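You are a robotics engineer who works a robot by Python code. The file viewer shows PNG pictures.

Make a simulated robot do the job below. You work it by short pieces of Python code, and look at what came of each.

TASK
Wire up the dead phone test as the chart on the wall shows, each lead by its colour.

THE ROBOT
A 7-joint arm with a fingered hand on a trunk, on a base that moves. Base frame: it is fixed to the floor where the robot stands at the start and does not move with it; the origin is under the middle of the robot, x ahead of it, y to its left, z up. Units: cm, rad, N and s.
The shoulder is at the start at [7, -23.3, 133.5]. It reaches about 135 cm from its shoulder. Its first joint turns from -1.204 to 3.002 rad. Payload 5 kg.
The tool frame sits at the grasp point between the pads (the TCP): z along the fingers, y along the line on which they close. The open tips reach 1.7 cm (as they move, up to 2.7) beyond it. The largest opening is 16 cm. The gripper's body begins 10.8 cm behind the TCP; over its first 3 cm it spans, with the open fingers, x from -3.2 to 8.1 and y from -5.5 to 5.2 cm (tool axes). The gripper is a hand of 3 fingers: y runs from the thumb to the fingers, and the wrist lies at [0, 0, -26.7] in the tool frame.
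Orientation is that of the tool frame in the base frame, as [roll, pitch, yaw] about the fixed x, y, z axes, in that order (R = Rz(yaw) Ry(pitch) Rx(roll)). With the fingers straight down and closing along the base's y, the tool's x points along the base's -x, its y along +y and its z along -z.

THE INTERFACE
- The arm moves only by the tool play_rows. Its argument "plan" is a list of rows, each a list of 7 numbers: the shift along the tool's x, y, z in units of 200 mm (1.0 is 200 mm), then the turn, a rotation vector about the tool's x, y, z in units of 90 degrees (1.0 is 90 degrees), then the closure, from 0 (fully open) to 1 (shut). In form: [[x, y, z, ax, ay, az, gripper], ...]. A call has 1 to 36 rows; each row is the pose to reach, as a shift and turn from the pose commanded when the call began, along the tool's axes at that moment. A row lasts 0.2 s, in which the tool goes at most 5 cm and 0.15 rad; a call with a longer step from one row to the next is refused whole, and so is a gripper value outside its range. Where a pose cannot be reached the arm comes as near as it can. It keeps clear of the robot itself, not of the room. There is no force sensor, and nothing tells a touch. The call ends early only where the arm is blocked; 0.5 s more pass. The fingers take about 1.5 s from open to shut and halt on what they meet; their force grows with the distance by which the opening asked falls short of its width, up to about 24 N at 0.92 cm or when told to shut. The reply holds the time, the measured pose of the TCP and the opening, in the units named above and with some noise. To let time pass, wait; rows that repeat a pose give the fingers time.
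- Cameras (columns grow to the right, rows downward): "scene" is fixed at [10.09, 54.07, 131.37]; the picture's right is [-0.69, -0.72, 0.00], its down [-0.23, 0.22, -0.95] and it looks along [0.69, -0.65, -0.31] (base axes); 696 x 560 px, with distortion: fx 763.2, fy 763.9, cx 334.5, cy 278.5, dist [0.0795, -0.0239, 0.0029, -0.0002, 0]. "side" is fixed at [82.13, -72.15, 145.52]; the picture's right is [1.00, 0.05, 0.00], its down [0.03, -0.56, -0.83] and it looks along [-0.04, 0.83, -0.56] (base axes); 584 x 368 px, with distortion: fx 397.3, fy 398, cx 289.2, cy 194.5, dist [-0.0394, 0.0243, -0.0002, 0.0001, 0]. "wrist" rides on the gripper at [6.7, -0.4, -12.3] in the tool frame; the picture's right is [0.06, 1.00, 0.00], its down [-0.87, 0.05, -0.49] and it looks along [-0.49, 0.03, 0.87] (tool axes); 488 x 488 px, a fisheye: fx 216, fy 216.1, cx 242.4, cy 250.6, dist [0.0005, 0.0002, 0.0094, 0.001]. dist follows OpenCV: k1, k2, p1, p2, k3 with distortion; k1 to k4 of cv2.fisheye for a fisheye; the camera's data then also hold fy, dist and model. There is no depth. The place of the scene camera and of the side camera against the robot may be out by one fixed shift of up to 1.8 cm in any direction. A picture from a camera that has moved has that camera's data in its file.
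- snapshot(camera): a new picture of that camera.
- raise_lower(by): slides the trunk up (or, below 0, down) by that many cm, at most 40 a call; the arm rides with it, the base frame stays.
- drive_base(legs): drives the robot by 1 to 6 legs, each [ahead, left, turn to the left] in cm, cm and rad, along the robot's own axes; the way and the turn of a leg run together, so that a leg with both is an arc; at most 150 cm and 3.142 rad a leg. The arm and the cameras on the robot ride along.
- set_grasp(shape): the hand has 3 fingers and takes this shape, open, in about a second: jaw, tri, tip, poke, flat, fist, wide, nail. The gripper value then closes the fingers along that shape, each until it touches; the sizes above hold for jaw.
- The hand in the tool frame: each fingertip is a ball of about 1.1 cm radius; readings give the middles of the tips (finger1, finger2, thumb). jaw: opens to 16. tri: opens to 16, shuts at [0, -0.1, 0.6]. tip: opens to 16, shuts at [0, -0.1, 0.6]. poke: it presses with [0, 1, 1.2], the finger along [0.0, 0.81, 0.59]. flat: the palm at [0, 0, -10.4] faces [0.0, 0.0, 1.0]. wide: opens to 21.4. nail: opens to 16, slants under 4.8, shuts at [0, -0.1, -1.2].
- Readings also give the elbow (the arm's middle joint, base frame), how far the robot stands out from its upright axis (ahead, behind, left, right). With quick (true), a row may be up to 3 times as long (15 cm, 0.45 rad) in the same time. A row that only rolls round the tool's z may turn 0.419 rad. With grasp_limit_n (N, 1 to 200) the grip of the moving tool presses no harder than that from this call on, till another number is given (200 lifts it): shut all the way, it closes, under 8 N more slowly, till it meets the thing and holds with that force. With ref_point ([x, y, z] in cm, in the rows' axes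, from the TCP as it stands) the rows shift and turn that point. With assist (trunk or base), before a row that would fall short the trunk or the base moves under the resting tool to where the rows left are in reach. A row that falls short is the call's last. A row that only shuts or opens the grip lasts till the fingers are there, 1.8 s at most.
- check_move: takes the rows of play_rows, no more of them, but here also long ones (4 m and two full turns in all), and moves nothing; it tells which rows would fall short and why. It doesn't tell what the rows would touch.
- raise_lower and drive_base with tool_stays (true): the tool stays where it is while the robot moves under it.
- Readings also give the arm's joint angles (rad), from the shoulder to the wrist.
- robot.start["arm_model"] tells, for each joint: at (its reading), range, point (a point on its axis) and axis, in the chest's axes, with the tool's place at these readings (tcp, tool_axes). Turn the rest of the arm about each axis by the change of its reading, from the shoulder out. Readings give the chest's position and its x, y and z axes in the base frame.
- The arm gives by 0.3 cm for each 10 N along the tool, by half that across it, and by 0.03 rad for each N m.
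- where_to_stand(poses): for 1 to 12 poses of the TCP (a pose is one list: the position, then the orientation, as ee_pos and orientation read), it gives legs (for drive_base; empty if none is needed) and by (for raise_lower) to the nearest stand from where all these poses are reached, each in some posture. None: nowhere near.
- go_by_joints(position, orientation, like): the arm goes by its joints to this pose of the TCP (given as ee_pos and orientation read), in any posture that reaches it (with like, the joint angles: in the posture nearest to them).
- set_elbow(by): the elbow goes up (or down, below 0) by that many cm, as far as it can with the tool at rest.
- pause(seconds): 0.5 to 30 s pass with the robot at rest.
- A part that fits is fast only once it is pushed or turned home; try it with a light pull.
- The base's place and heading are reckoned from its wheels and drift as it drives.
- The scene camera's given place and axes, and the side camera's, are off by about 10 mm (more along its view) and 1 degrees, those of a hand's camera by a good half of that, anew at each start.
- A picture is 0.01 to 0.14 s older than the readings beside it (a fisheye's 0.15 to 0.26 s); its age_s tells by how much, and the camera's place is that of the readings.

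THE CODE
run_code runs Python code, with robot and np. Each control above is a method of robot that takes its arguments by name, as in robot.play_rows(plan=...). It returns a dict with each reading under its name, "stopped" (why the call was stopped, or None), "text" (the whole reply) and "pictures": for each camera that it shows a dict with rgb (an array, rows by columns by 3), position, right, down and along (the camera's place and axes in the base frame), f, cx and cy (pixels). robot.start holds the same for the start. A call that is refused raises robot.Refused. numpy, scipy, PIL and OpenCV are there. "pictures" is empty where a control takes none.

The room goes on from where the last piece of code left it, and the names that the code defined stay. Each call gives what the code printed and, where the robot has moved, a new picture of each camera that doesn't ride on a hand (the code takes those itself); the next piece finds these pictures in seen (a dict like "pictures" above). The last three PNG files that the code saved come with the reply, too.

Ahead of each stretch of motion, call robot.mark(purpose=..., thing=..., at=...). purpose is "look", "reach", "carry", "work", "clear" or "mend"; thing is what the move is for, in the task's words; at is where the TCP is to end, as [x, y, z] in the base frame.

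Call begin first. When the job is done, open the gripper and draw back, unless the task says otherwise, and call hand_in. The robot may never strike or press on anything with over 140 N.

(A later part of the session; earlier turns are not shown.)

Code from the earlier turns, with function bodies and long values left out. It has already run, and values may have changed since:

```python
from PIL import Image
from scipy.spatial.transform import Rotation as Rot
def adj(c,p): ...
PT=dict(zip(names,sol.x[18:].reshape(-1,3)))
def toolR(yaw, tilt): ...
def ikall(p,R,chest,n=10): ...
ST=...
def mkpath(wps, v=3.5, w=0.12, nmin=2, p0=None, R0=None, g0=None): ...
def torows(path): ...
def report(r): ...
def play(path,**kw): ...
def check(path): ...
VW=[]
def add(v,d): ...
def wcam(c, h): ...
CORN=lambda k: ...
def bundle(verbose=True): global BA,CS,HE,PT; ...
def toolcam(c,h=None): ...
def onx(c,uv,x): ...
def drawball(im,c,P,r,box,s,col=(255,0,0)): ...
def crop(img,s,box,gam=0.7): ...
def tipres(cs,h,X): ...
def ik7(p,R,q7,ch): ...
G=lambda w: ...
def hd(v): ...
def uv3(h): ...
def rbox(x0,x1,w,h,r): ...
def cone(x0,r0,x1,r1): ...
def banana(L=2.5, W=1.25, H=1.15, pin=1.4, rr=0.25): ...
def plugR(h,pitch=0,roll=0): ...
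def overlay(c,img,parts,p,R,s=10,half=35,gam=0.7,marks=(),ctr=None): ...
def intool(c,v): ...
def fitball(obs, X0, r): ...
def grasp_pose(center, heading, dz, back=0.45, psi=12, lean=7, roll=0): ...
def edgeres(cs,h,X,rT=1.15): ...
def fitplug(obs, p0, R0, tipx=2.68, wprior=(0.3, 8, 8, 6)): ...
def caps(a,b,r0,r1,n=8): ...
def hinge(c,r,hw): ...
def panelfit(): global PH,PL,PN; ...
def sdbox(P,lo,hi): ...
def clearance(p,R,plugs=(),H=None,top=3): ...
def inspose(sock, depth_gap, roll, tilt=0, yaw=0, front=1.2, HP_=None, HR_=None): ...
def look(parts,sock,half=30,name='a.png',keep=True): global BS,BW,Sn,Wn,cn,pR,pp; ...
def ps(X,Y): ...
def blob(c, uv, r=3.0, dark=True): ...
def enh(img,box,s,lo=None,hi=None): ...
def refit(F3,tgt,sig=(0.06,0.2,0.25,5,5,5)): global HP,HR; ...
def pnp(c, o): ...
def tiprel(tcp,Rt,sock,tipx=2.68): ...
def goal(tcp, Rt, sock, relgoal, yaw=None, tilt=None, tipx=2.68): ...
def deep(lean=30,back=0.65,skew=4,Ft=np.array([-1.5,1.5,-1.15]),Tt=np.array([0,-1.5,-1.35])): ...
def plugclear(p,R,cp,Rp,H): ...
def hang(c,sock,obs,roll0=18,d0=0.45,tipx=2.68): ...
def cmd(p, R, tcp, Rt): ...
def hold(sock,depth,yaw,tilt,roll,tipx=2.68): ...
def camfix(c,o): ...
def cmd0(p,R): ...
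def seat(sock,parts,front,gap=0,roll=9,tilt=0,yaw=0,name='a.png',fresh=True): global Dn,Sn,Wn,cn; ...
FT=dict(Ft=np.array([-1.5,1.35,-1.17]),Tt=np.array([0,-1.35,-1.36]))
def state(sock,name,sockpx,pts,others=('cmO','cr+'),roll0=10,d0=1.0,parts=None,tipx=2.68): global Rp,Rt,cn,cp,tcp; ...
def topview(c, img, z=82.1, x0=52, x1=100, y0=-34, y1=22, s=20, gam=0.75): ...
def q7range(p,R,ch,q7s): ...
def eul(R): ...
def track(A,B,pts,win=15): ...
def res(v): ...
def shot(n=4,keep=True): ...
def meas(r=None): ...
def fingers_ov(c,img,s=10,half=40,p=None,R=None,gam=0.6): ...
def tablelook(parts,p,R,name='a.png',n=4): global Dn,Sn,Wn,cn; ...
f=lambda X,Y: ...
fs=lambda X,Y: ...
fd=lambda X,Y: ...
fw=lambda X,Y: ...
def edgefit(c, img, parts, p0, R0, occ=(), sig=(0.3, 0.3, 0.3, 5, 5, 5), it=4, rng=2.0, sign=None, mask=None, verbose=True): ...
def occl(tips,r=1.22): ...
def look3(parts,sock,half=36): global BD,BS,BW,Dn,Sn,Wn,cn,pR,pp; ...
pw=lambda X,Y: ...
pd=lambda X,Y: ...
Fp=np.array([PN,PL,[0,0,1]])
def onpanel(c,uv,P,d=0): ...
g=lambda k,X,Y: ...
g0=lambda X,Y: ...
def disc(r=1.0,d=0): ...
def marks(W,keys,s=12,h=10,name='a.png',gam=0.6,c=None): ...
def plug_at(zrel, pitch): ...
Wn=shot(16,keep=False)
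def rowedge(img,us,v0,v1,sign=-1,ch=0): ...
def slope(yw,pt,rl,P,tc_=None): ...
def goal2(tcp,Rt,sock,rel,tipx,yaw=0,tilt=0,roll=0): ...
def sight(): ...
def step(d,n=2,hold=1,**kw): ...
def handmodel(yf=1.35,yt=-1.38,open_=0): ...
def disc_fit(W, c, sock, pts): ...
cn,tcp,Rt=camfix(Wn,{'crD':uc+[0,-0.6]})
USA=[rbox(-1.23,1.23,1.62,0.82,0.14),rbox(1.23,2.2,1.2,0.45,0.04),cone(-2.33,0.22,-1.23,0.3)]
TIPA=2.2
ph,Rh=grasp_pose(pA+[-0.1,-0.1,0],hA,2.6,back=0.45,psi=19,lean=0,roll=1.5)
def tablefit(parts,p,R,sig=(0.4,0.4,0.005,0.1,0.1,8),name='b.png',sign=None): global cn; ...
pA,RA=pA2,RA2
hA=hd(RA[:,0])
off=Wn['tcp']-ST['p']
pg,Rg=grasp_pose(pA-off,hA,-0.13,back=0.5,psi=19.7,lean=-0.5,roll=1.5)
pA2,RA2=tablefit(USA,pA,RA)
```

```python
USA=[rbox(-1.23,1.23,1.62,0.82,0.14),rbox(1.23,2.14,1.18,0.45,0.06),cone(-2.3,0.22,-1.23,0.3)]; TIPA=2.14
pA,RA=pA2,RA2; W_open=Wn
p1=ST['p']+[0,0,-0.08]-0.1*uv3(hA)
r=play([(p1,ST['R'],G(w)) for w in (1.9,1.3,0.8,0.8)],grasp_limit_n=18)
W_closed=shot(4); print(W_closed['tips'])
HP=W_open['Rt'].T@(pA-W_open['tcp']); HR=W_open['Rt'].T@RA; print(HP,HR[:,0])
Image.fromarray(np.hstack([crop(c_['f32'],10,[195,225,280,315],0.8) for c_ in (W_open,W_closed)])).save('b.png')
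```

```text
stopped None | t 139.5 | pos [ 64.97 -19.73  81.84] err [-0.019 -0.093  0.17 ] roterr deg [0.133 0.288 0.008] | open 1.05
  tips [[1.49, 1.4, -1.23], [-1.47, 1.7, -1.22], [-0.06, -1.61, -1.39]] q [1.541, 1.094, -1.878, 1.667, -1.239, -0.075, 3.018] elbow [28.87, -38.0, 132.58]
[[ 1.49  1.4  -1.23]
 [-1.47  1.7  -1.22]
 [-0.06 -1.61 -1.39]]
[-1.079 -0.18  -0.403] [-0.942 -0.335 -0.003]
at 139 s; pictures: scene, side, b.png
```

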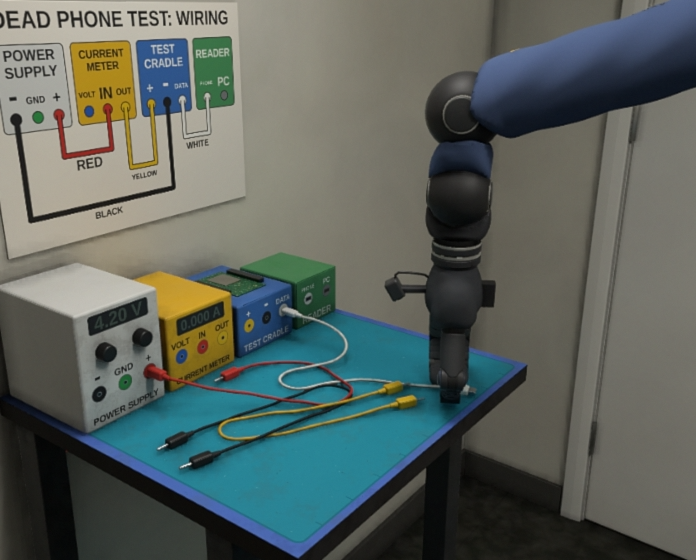

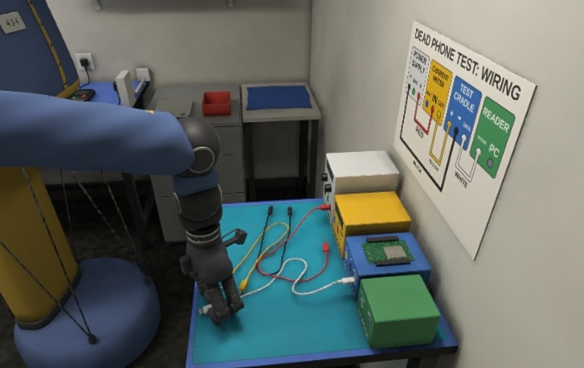

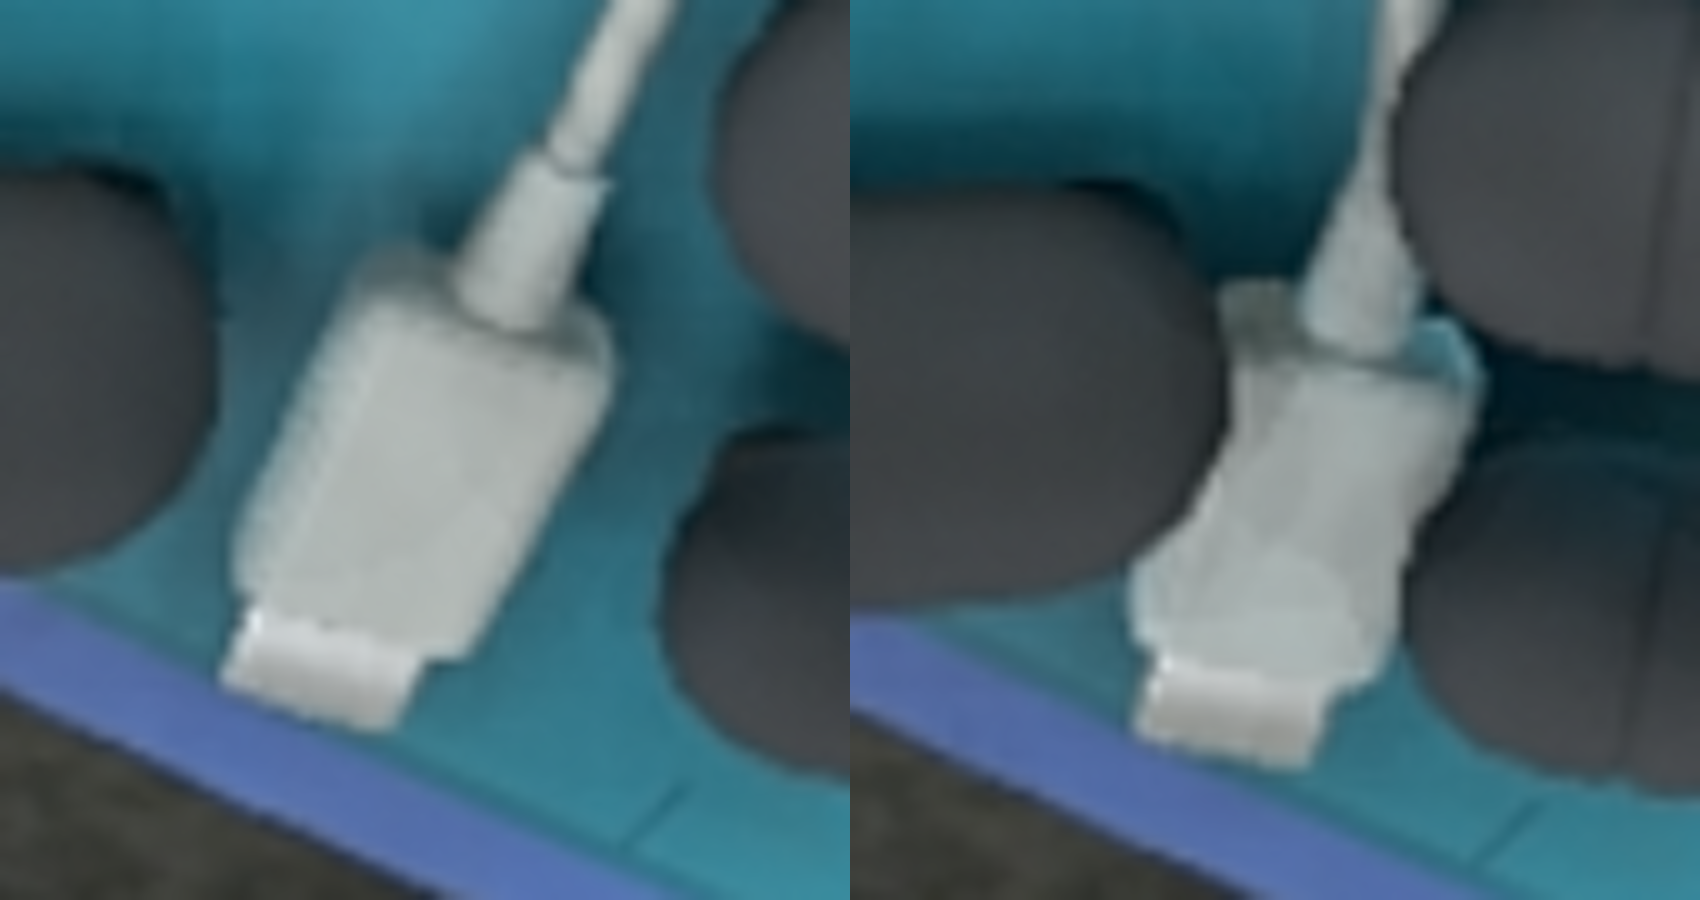

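```python
p1=ST['p']+0.35*uv3(hA+9)
robot.mark(purpose='mend',thing="white lead's large plug",at=[float(x) for x in p1])
r=play([(ST['p'],ST['R'],G(1.8)),(p1,ST['R'],G(1.8)),(p1,ST['R'],G(1.3)),(p1,ST['R'],G(0.85)),(p1,ST['R'],G(0.45))],grasp_limit_n=16)
W_closed=shot(4); print(W_closed['tips'])
Image.fromarray(np.hstack([crop(c_['f32'],10,[195,225,280,315],0.8) for c_ in (VW[-2],W_closed)])).save('b.png')
```

```text
stopped None | t 141.5 | pos [ 64.59 -19.89  81.78] err [-0.092 -0.084  0.11 ] roterr deg [-0.059 -0.02  -0.164] | open 1.11
  tips [[1.48, 1.53, -1.29], [-1.47, 1.7, -1.22], [-0.06, -1.61, -1.39]] q [1.541, 1.103, -1.878, 1.679, -1.237, -0.086, 3.019] elbow [28.64, -38.38, 132.2]
[[ 1.48  1.53 -1.29]
 [-1.47  1.7  -1.22]
 [-0.06 -1.61 -1.39]]
at 142 s; pictures: scene, side, b.png
```

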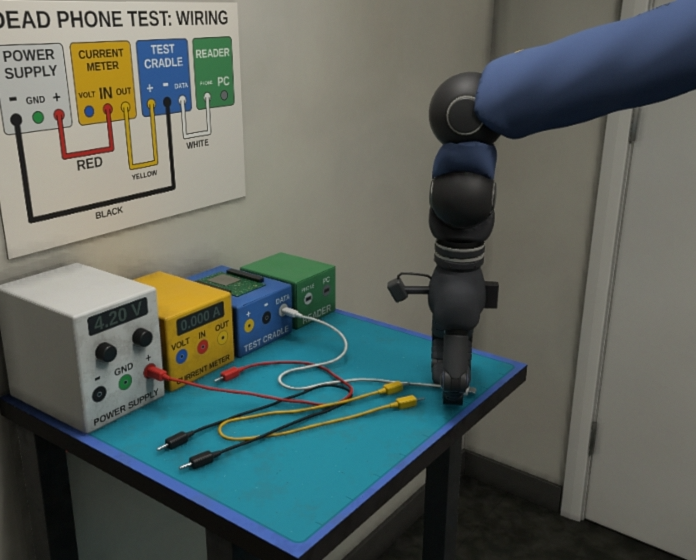

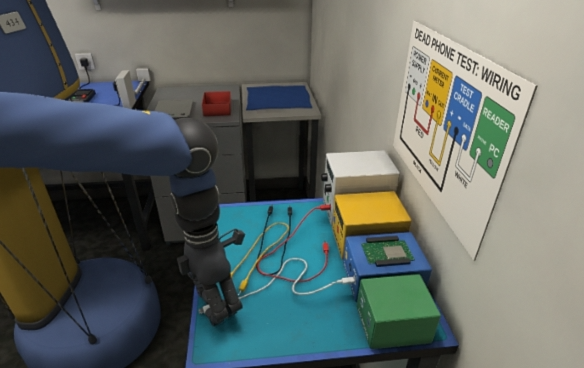

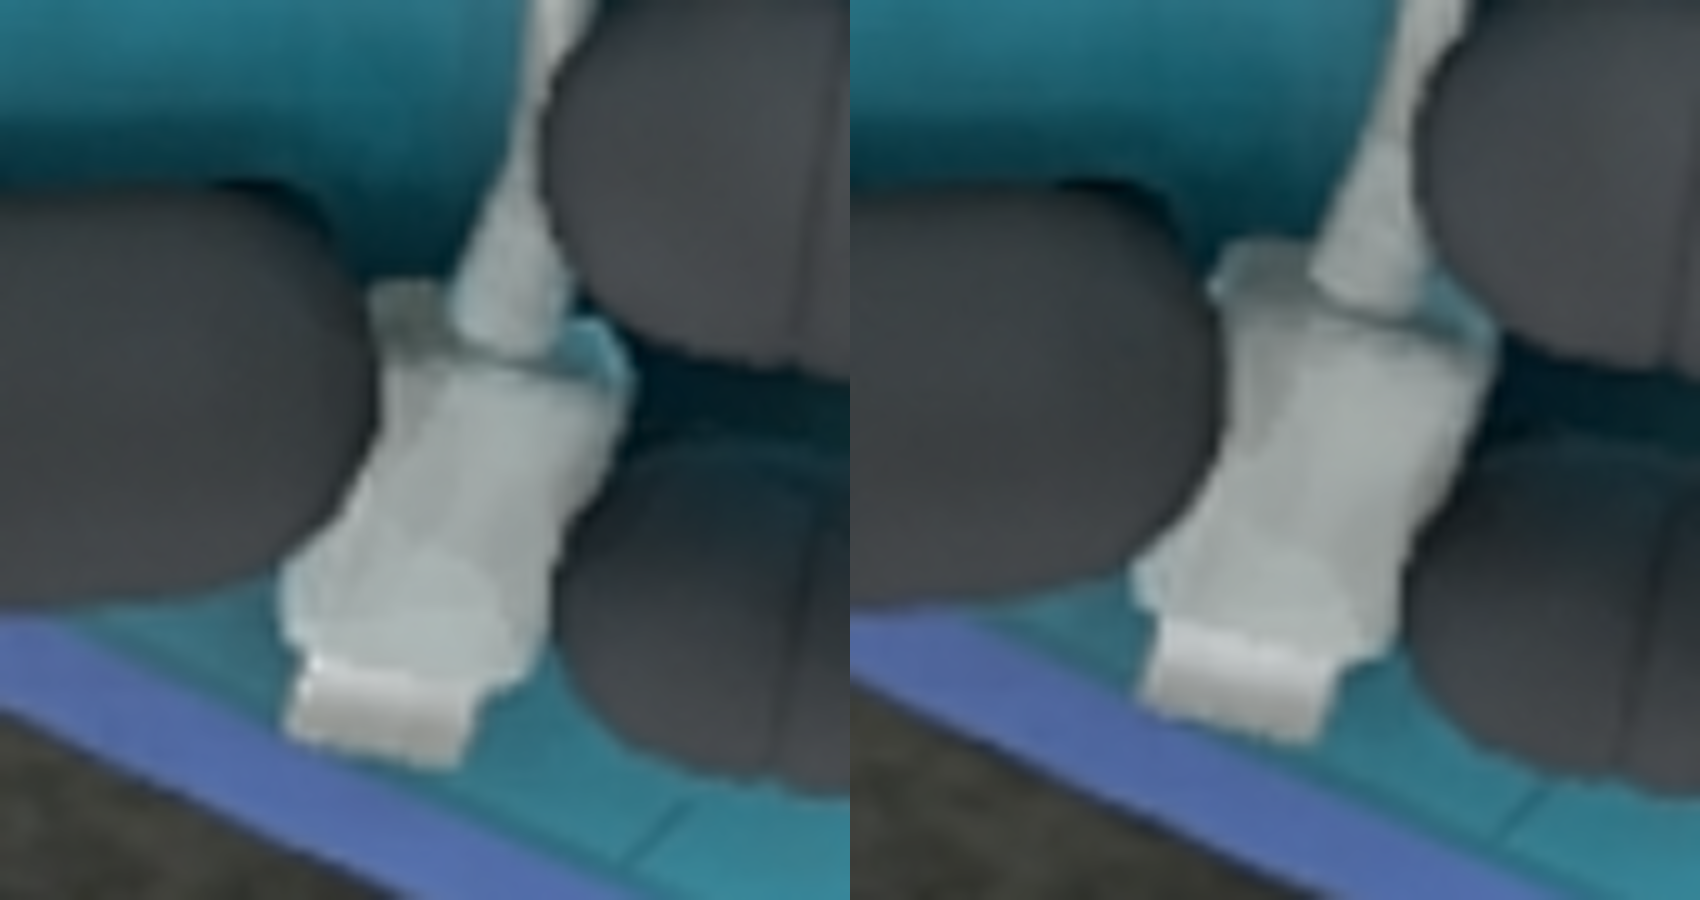

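```python
tc=toolcam(W_closed)
HP,HR=edgefit(tc,W_closed['f32'],USA,np.array([-1.15,0.0,-0.45]),np.diag([-1.,1,-1])@plugR(-11,0.5,-1.5),occl(W_closed['tips']),sig=(0.4,0.3,0.01,1,0.5,5),rng=2.5); HPt,HRt=HP.copy(),HR.copy(); print(HP,HR[:,0])
robot.mark(purpose='carry',thing="white lead's large plug",at=[float(x) for x in ST['p']+[0,0,2]])
r=play([(ST['p']+[0,0,z],ST['R'],ST['g']) for z in (0.3,0.9,1.6,2.0)])
Wn=shot(4); tc=toolcam(Wn)
HP,HR=edgefit(tc,Wn['f32'],USA,HPt,HRt,occl(Wn['tips']),sig=(0.05,0.3,0.3,6,6,5),rng=2.5); print(HP,HR[:,0],HR[:,1])
tablelook(USA,Wn['tcp']+Wn['Rt']@HP,Wn['Rt']@HR)
```

```text
edge fit change [-0.12  0.02  0.    0.53 -0.57 -0.58] n 80 rms px 0.32 mean -0.17
[-1.037  0.038 -0.451] [-0.979 -0.201 -0.019]
stopped None | t 142.8 | pos [ 64.69 -19.83  83.71] err [ 0.008 -0.024  0.04 ] roterr deg [ 0.015 -0.108 -0.049] | open 0.83
  tips [[1.53, 1.39, -1.15], [-1.56, 1.65, -1.08], [-0.03, -1.45, -1.3]] q [1.559, 1.11, -1.862, 1.691, -1.269, -0.079, 3.026] elbow [28.25, -38.6, 132.95]
edge fit change [-0.03  0.02 -0.11  0.33 -1.06  2.5 ] n 74 rms px 0.28 mean -0.06
[-1.01   0.058 -0.337] [-0.987 -0.157 -0.037] [-0.158  0.987  0.012]
tcp [ 64.651 -19.808  83.729] tips (B,F,T) in plug frame [array([-2.69,  0.9 ,  0.92]), array([0.32, 1.65, 0.75]), array([-0.69, -1.66,  0.97])]
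at 143 s; pictures: scene, side, a.png
```

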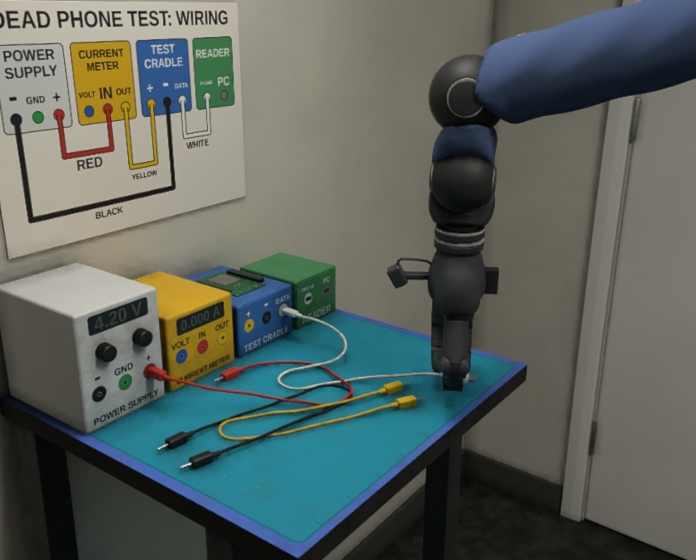

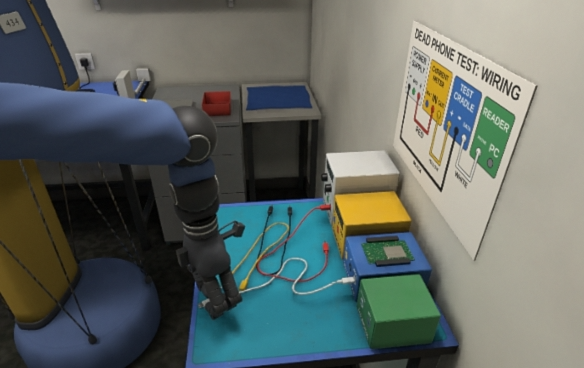

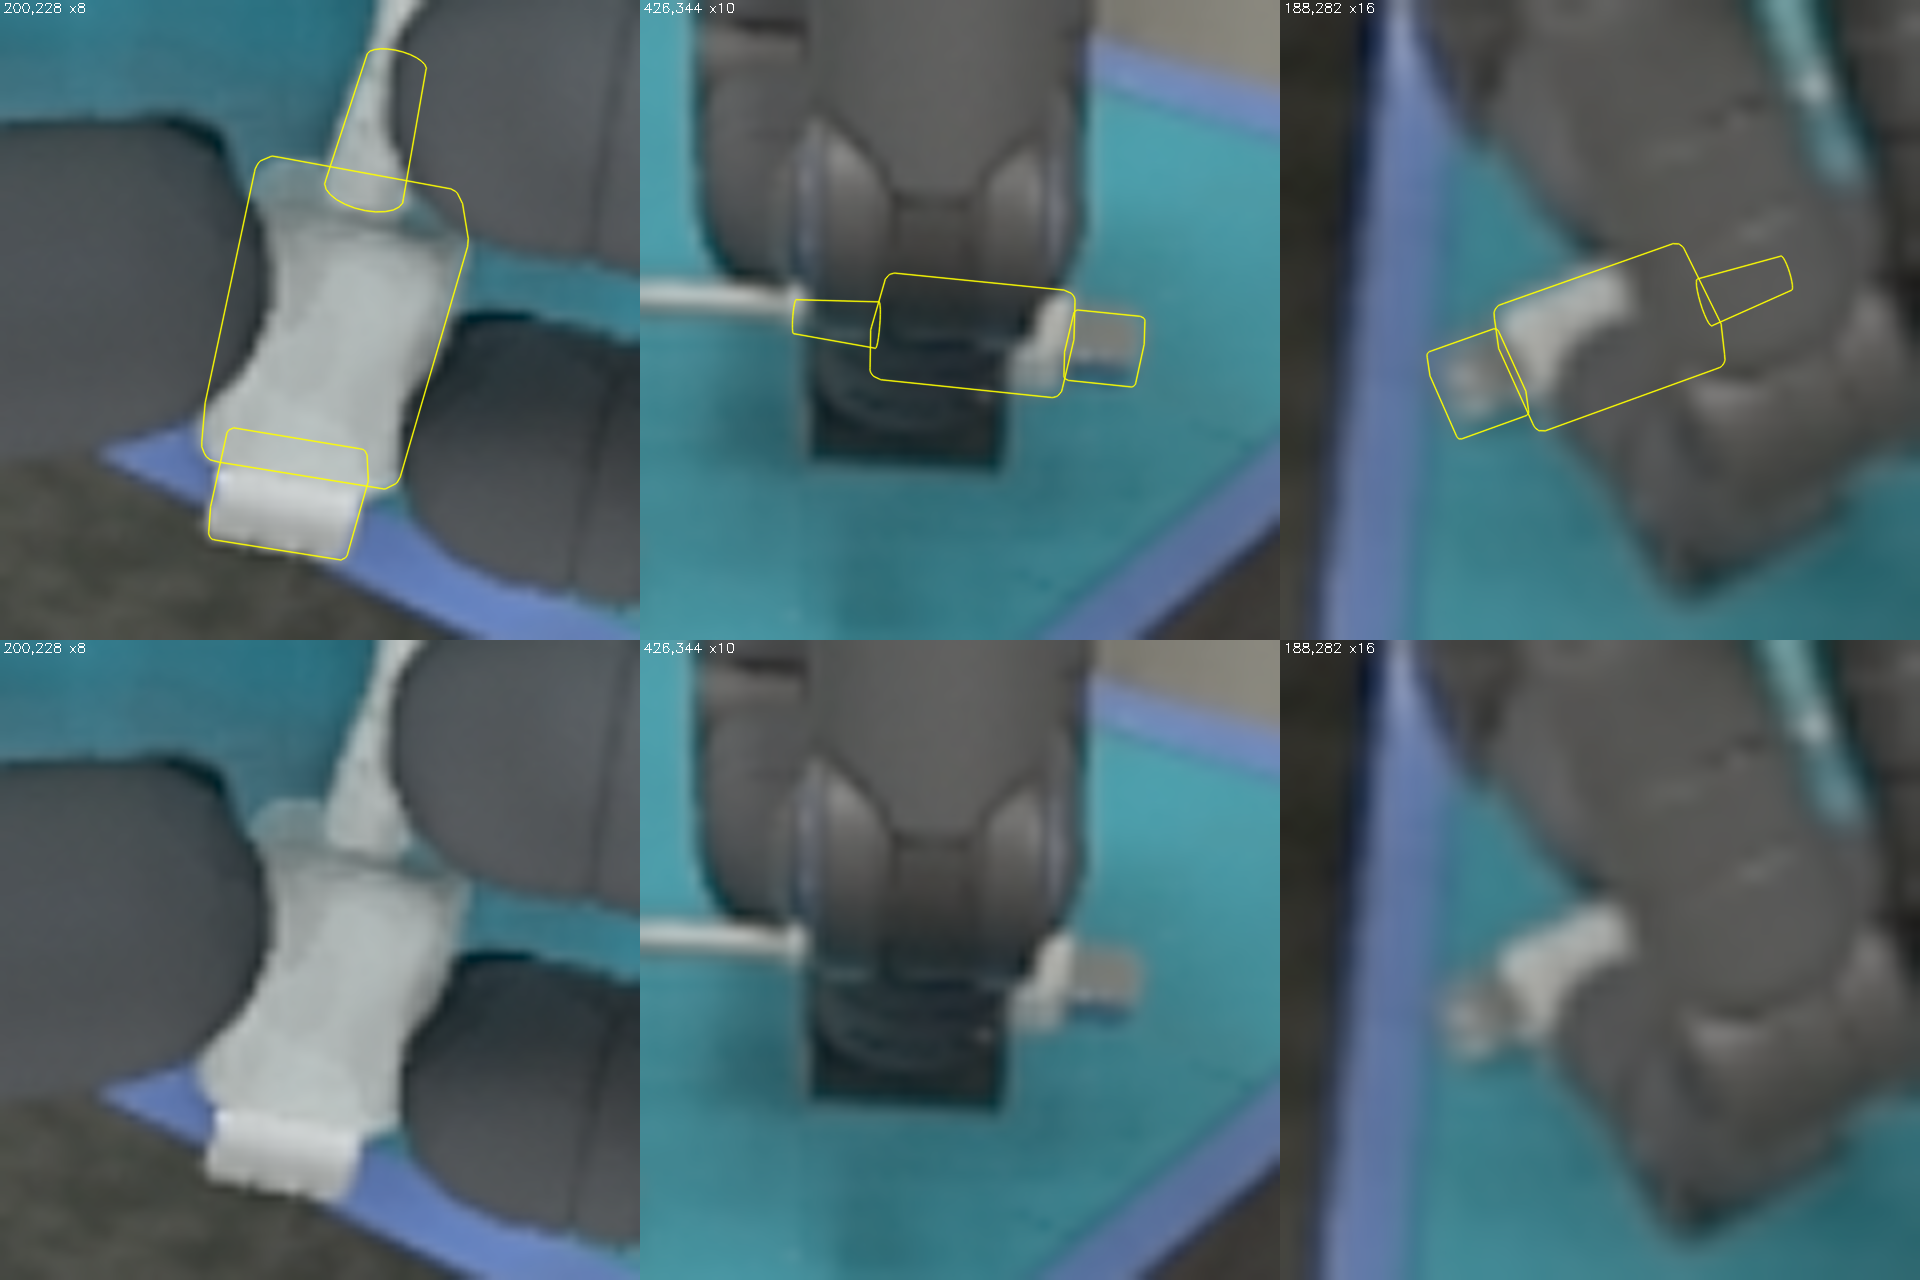

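```python
TIP=TIPA; SOCK='rdP'
HR=np.diag([-1.,1,-1])@plugR(-9,0.5,-0.5); HP=np.array([-1.0,0.06,-0.35])
pe,Re=hold(PT['rdP']-1.4*PN+[0,0,0.3],0,0,0,0,TIP); print(pe,clearance(*hold(PT['rdP'],0.5,0,0,0,TIP),plugs=('crD',),H=handmodel(1.6,-1.5)))
pe=pe-np.array([0.0,-0.15,0.25])
y0=hd(-ST['R'][:,0]); y1=hd(-Re[:,0])
wps=[(np.array([67,-21,86.8]),toolR(y0+20,0),ST['g']),(np.array([75,-23.5,88.5]),toolR(y0+0.55*(y1-y0),0),ST['g']),(np.array([84,-23.2,87.6]),toolR(y1-10,0),ST['g']),(pe,Re,ST['g'])]
path=mkpath(wps,v=2.4,w=0.115); print(len(path))
robot.mark(purpose='carry',thing="white lead's large plug to the reader's PHONE socket",at=[float(x) for x in pe])
r=play(path)
look3(USA,PT['rdP'])
m=marks(Wn,['cmV','cr+','cr-','rdTFR','rdP','rdC'],s=15,name='b.png')
```

```text
[ 89.424 -22.074  86.257] [(0.22, 'Fdist', 'rd'), (0.34, 'Tprox', 'rd'), (0.4, 'Fmid', 'rd')]
30
stopped None | t 149.3 | pos [ 89.49 -22.04  86.1 ] err [ 0.066 -0.116  0.093] roterr deg [-0.057 -0.274 -0.145] | open 0.83
  tips [[1.53, 1.39, -1.15], [-1.56, 1.62, -1.21], [0.0, -1.67, -1.24]] q [1.642, 0.614, -2.18, 0.84, -1.166, 0.417, -0.014] elbow [47.91, -20.0, 136.11]
tcp [ 89.53  -22.024  86.289] boxes [199 251 271 323] [335 285 371 321]
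at 149 s; pictures: scene, side, a.png, o.png, b.png
```

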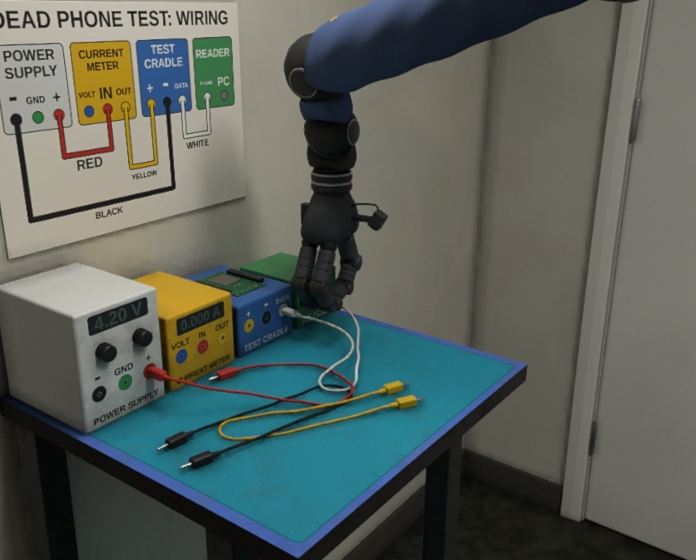

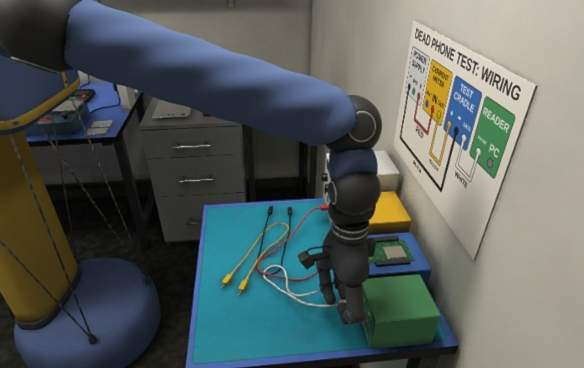

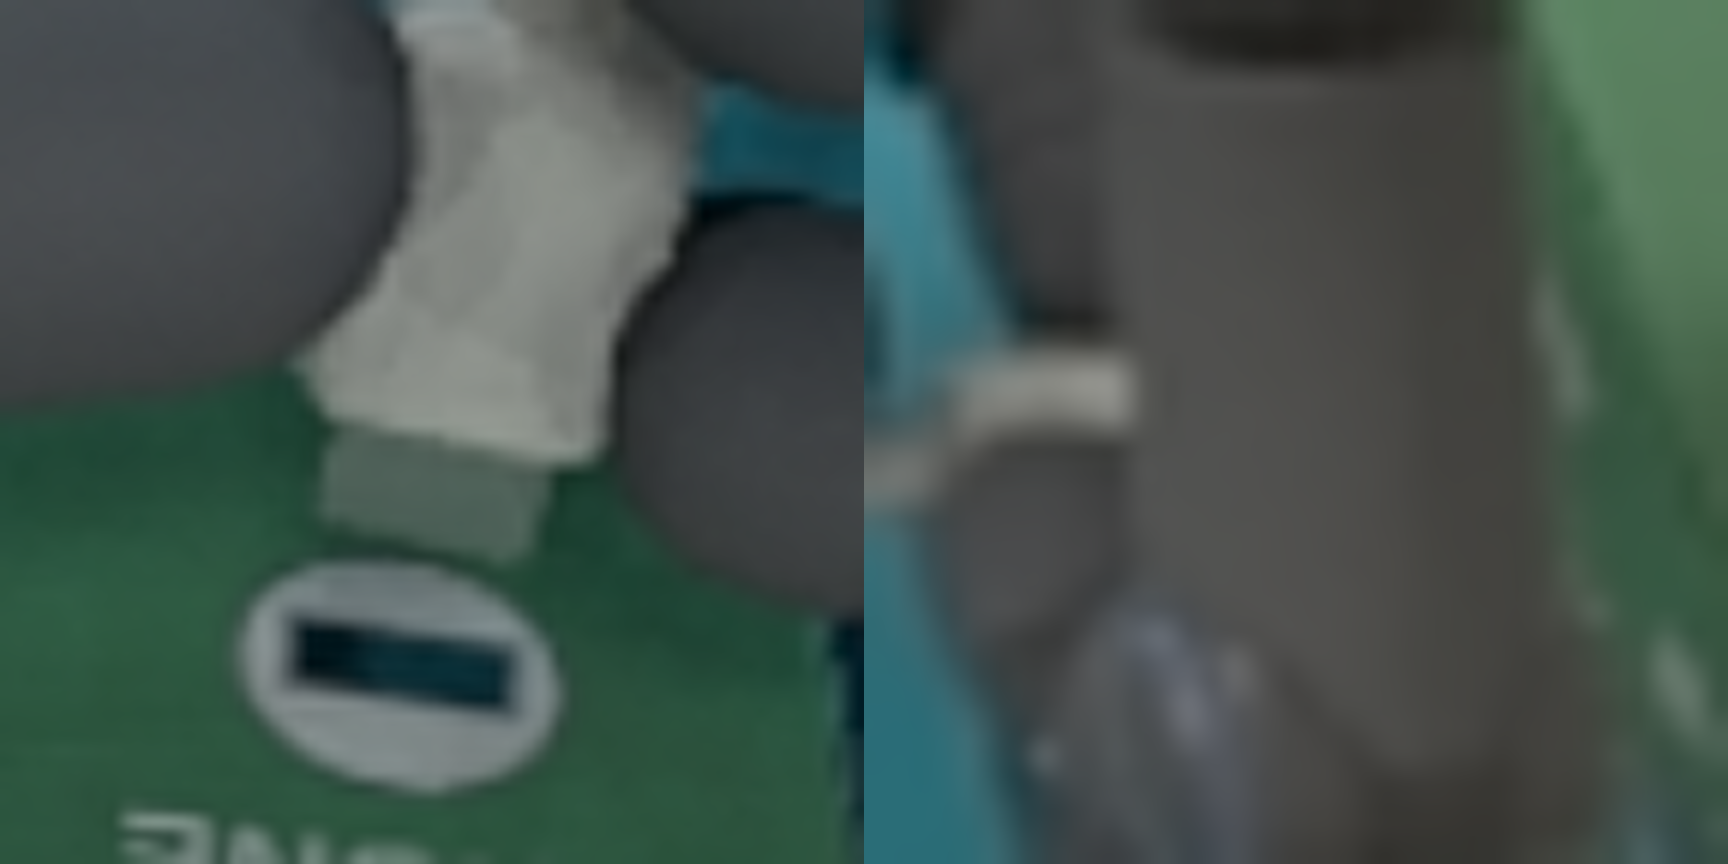

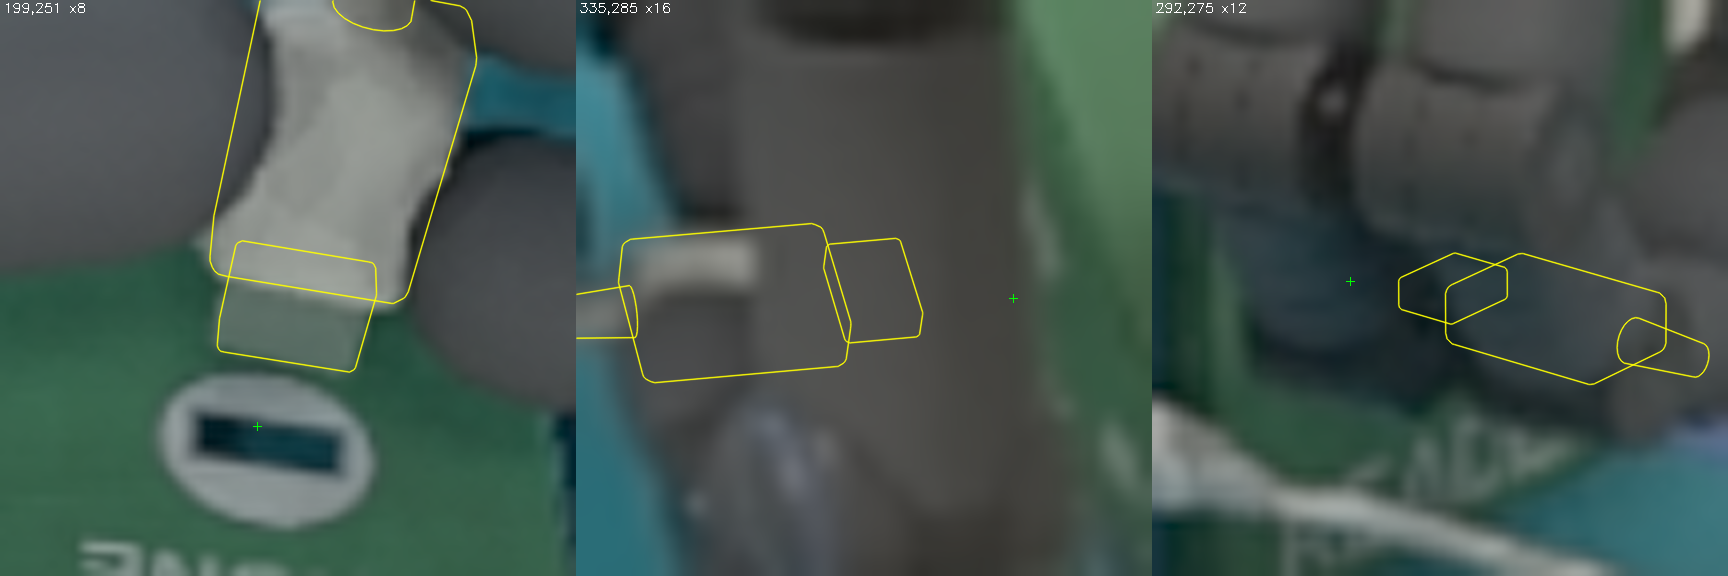

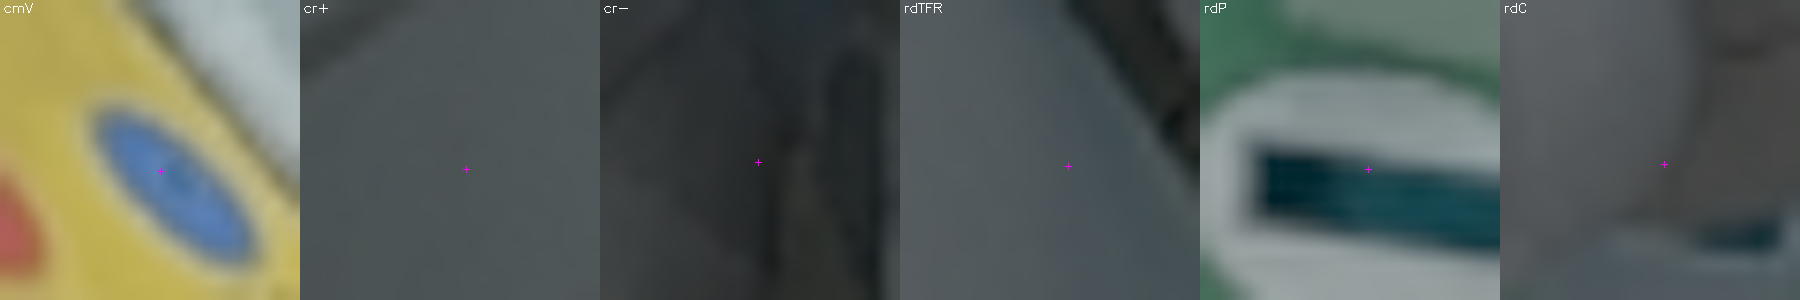

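```python
tc=toolcam(Wn)
HP,HR=edgefit(tc,Wn['f32'],USA,HP,HR,occl(Wn['tips']),sig=(0.1,0.2,0.1,3,2,3),rng=1.8,sign=lambda im:im[...,0]); print(HP,Rot.from_matrix(np.diag([-1.,1,-1])@HR).as_euler('ZYX',degrees=True))
cn,tcp,Rt=camfix(Wn,{'cmV':m('cmV',180,182),'rdP':pw(402,666)}); rel=tiprel(tcp,Rt,PT['rdP'],TIP); sl=sight(); print(sl)
p1,R1=goal2(tcp,Rt,PT['rdP'],-sl*0.55/sl[0],TIP); print(Fp@(p1-ST['p']),Fp@np.degrees(Rot.from_matrix(R1@ST['R'].T).as_rotvec()))
r=play(mkpath([(p1,R1,ST['g'])],v=0.45,w=0.04)+[(p1,R1,ST['g'])])
look3(USA,PT['rdP'])
m=marks(Wn,['cmV','cmI','cr-','rdTFR','rdP','rdC'],s=15,name='b.png')
```

```text
edge fit change [-0.01 -0.03  0.01  1.7   0.21  0.16] n 81 rms px 0.35 mean -0.06
[-0.986  0.037 -0.365] [-8.843 -0.289  1.198]
shift [-0.031 -0.107 -0.136] res [-0.5  0.4 -0.1 -0.6]
tip rel (in,left,up) [-1.345 -0.101  0.206] yaw -0.1 tilt -0.1
[ 0.648  0.102 -0.755]
[ 0.796 -0.002  0.432] [-1.641 -0.135  0.11 ]
stopped None | t 150.8 | pos [ 90.34 -21.72  86.55] err [0.128 0.086 0.111] roterr deg [ 0.136 -0.223 -0.071] | open 0.83
  tips [[1.53, 1.39, -1.15], [-1.56, 1.62, -1.21], [0.0, -1.53, -1.38]] q [1.646, 0.597, -2.187, 0.829, -1.168, 0.401, -0.012] elbow [48.58, -18.69, 136.31]
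tcp [ 90.164 -21.901  86.65 ] boxes [199 246 271 318] [336 284 372 320]
at 151 s; pictures: scene, side, a.png, o.png, b.png
```

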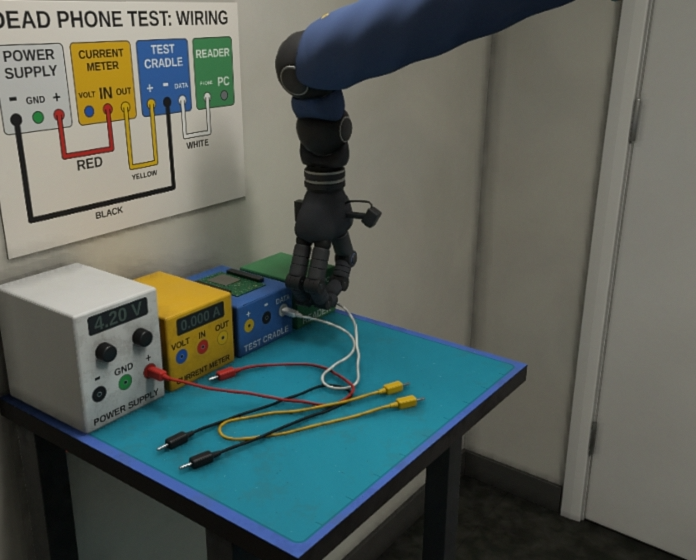

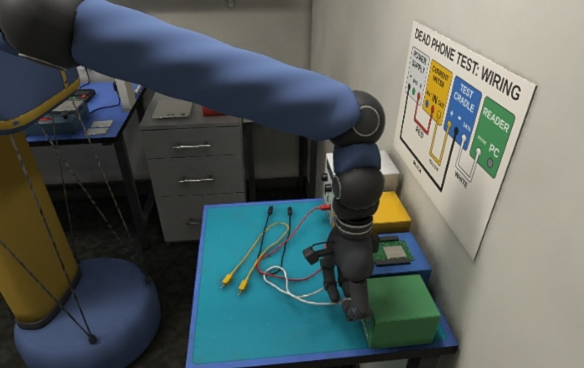

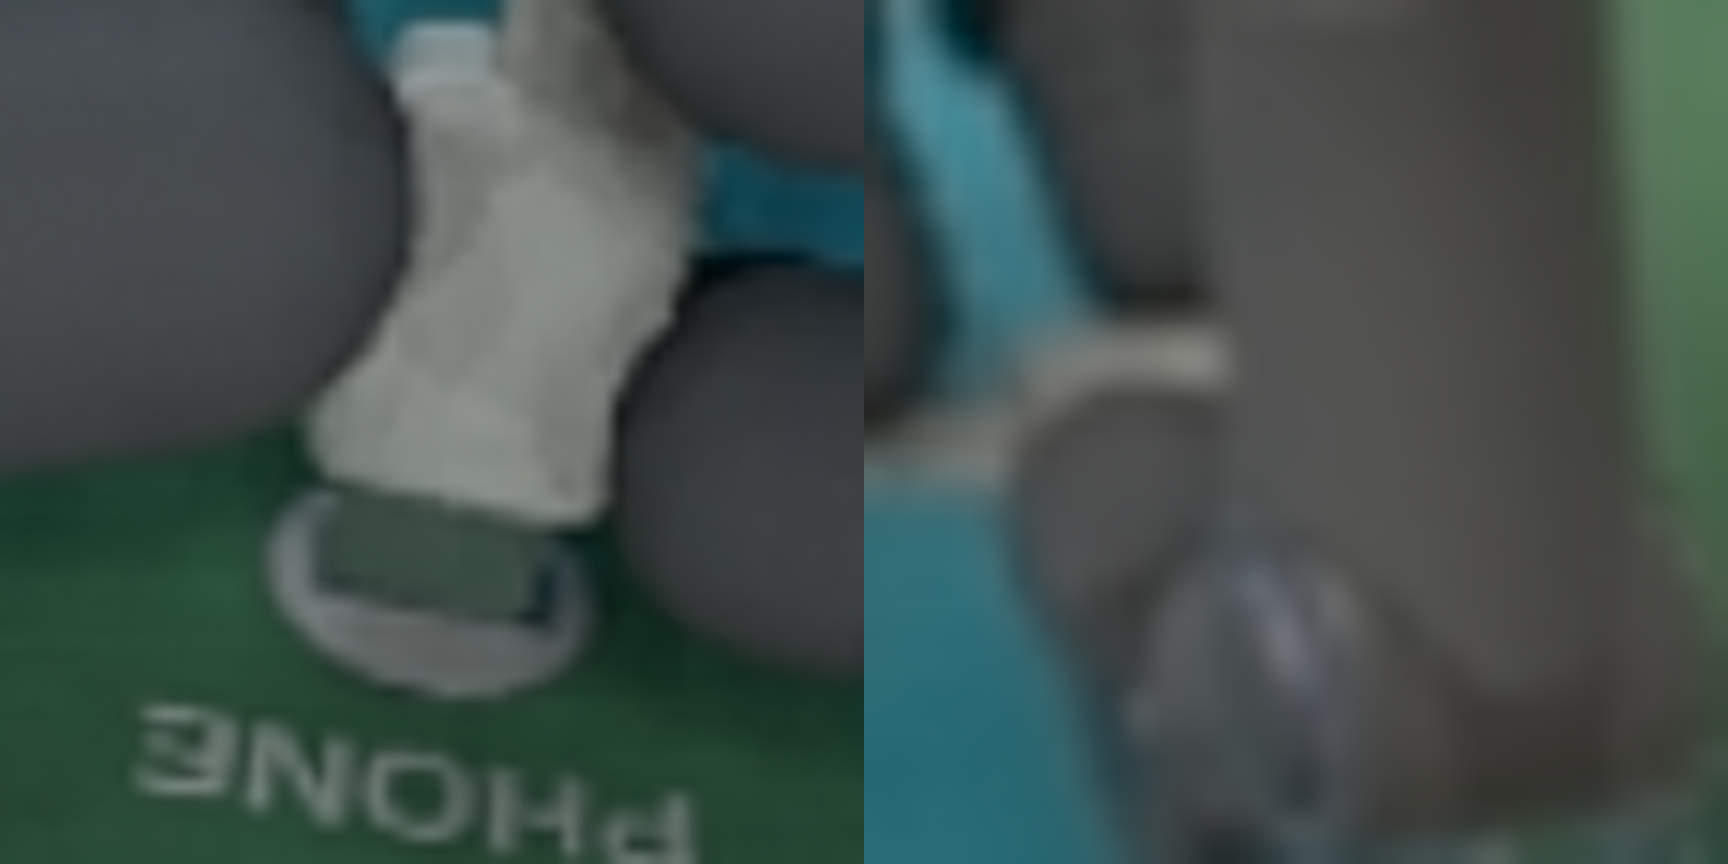

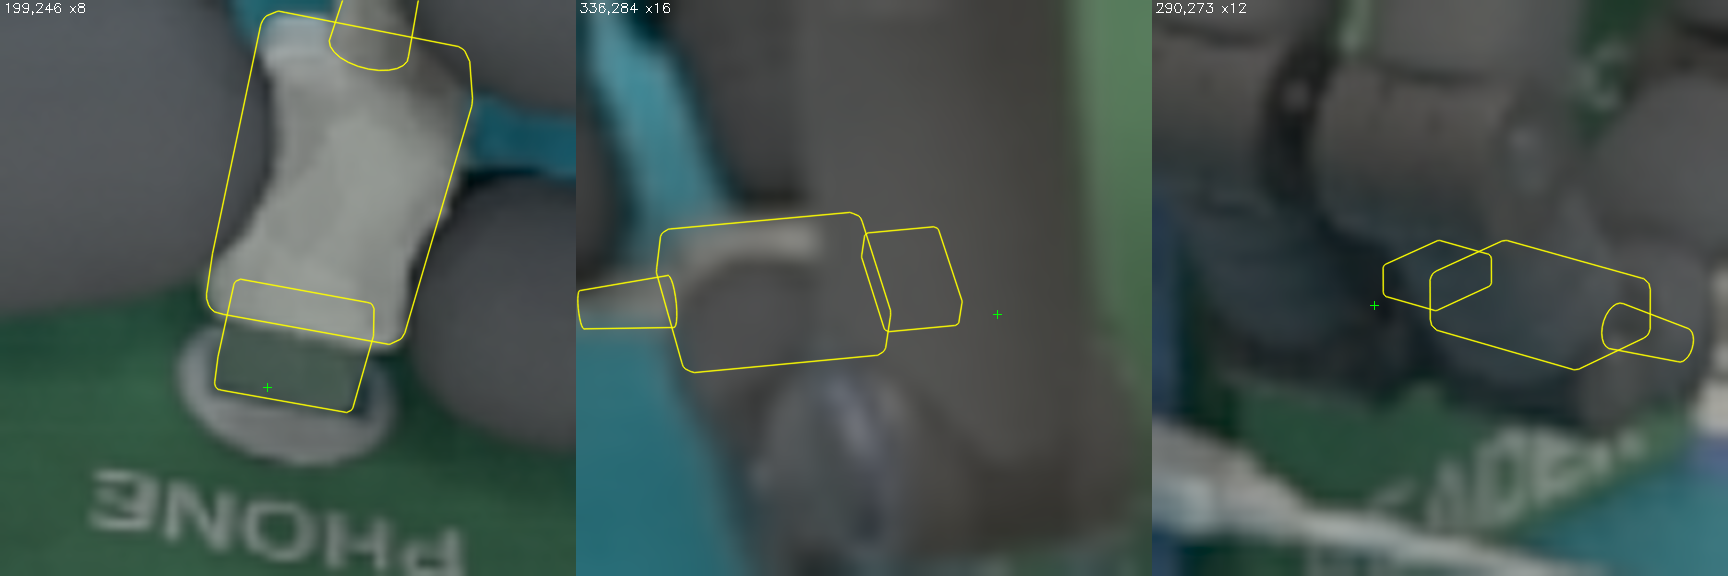

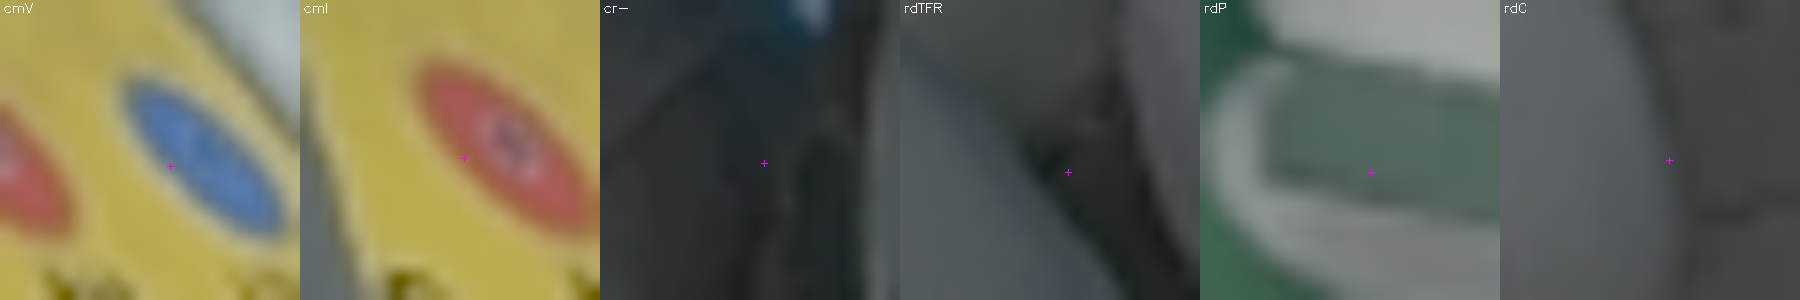

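```python
cn,tcp,Rt=camfix(Wn,{'cmV':m('cmV',208,152),'cmI':m('cmI',512,143),'rdP':pw(434,573)}); rel=tiprel(tcp,Rt,PT['rdP'],TIP); sl=sight(); print(sl)
d=np.array([0.0,-0.03,0.07])-rel+[0.08,0,-0.03]; print(d)
robot.mark(purpose='work',thing="white lead's large plug into the reader's PHONE socket",at=[float(x) for x in ST['p']+Fp.T@(d+[0.3,0,0])])
r=step(d,3)
look3(USA,PT['rdP'])
m=marks(Wn,['cmV','cmI','cr-','rdTFR','rdP','rdC'],s=15,name='b.png')
```

```text
shift [ 0.213 -0.125 -0.095] res [ 0.2  0.1 -1.6  0.3  0.1 -0.1]
tip rel (in,left,up) [-0.463 -0.11   0.616] yaw 0.1 tilt 0.1
[ 0.651  0.084 -0.754]
[ 0.543  0.08  -0.576]
stopped None | t 151.9 | pos [ 90.69 -21.69  86.14] err [-0.046 -0.046  0.277] roterr deg [ 0.136 -0.223 -0.071] | open 0.83
  tips [[1.53, 1.39, -1.15], [-1.46, 1.74, -1.23], [0.0, -1.53, -1.38]] q [1.634, 0.583, -2.19, 0.799, -1.164, 0.412, -0.021] elbow [48.98, -18.24, 135.92]
tcp [ 90.703 -21.908  86.161] boxes [201 245 273 317] [338 285 374 321]
at 152 s; pictures: scene, side, a.png, o.png, b.png
```

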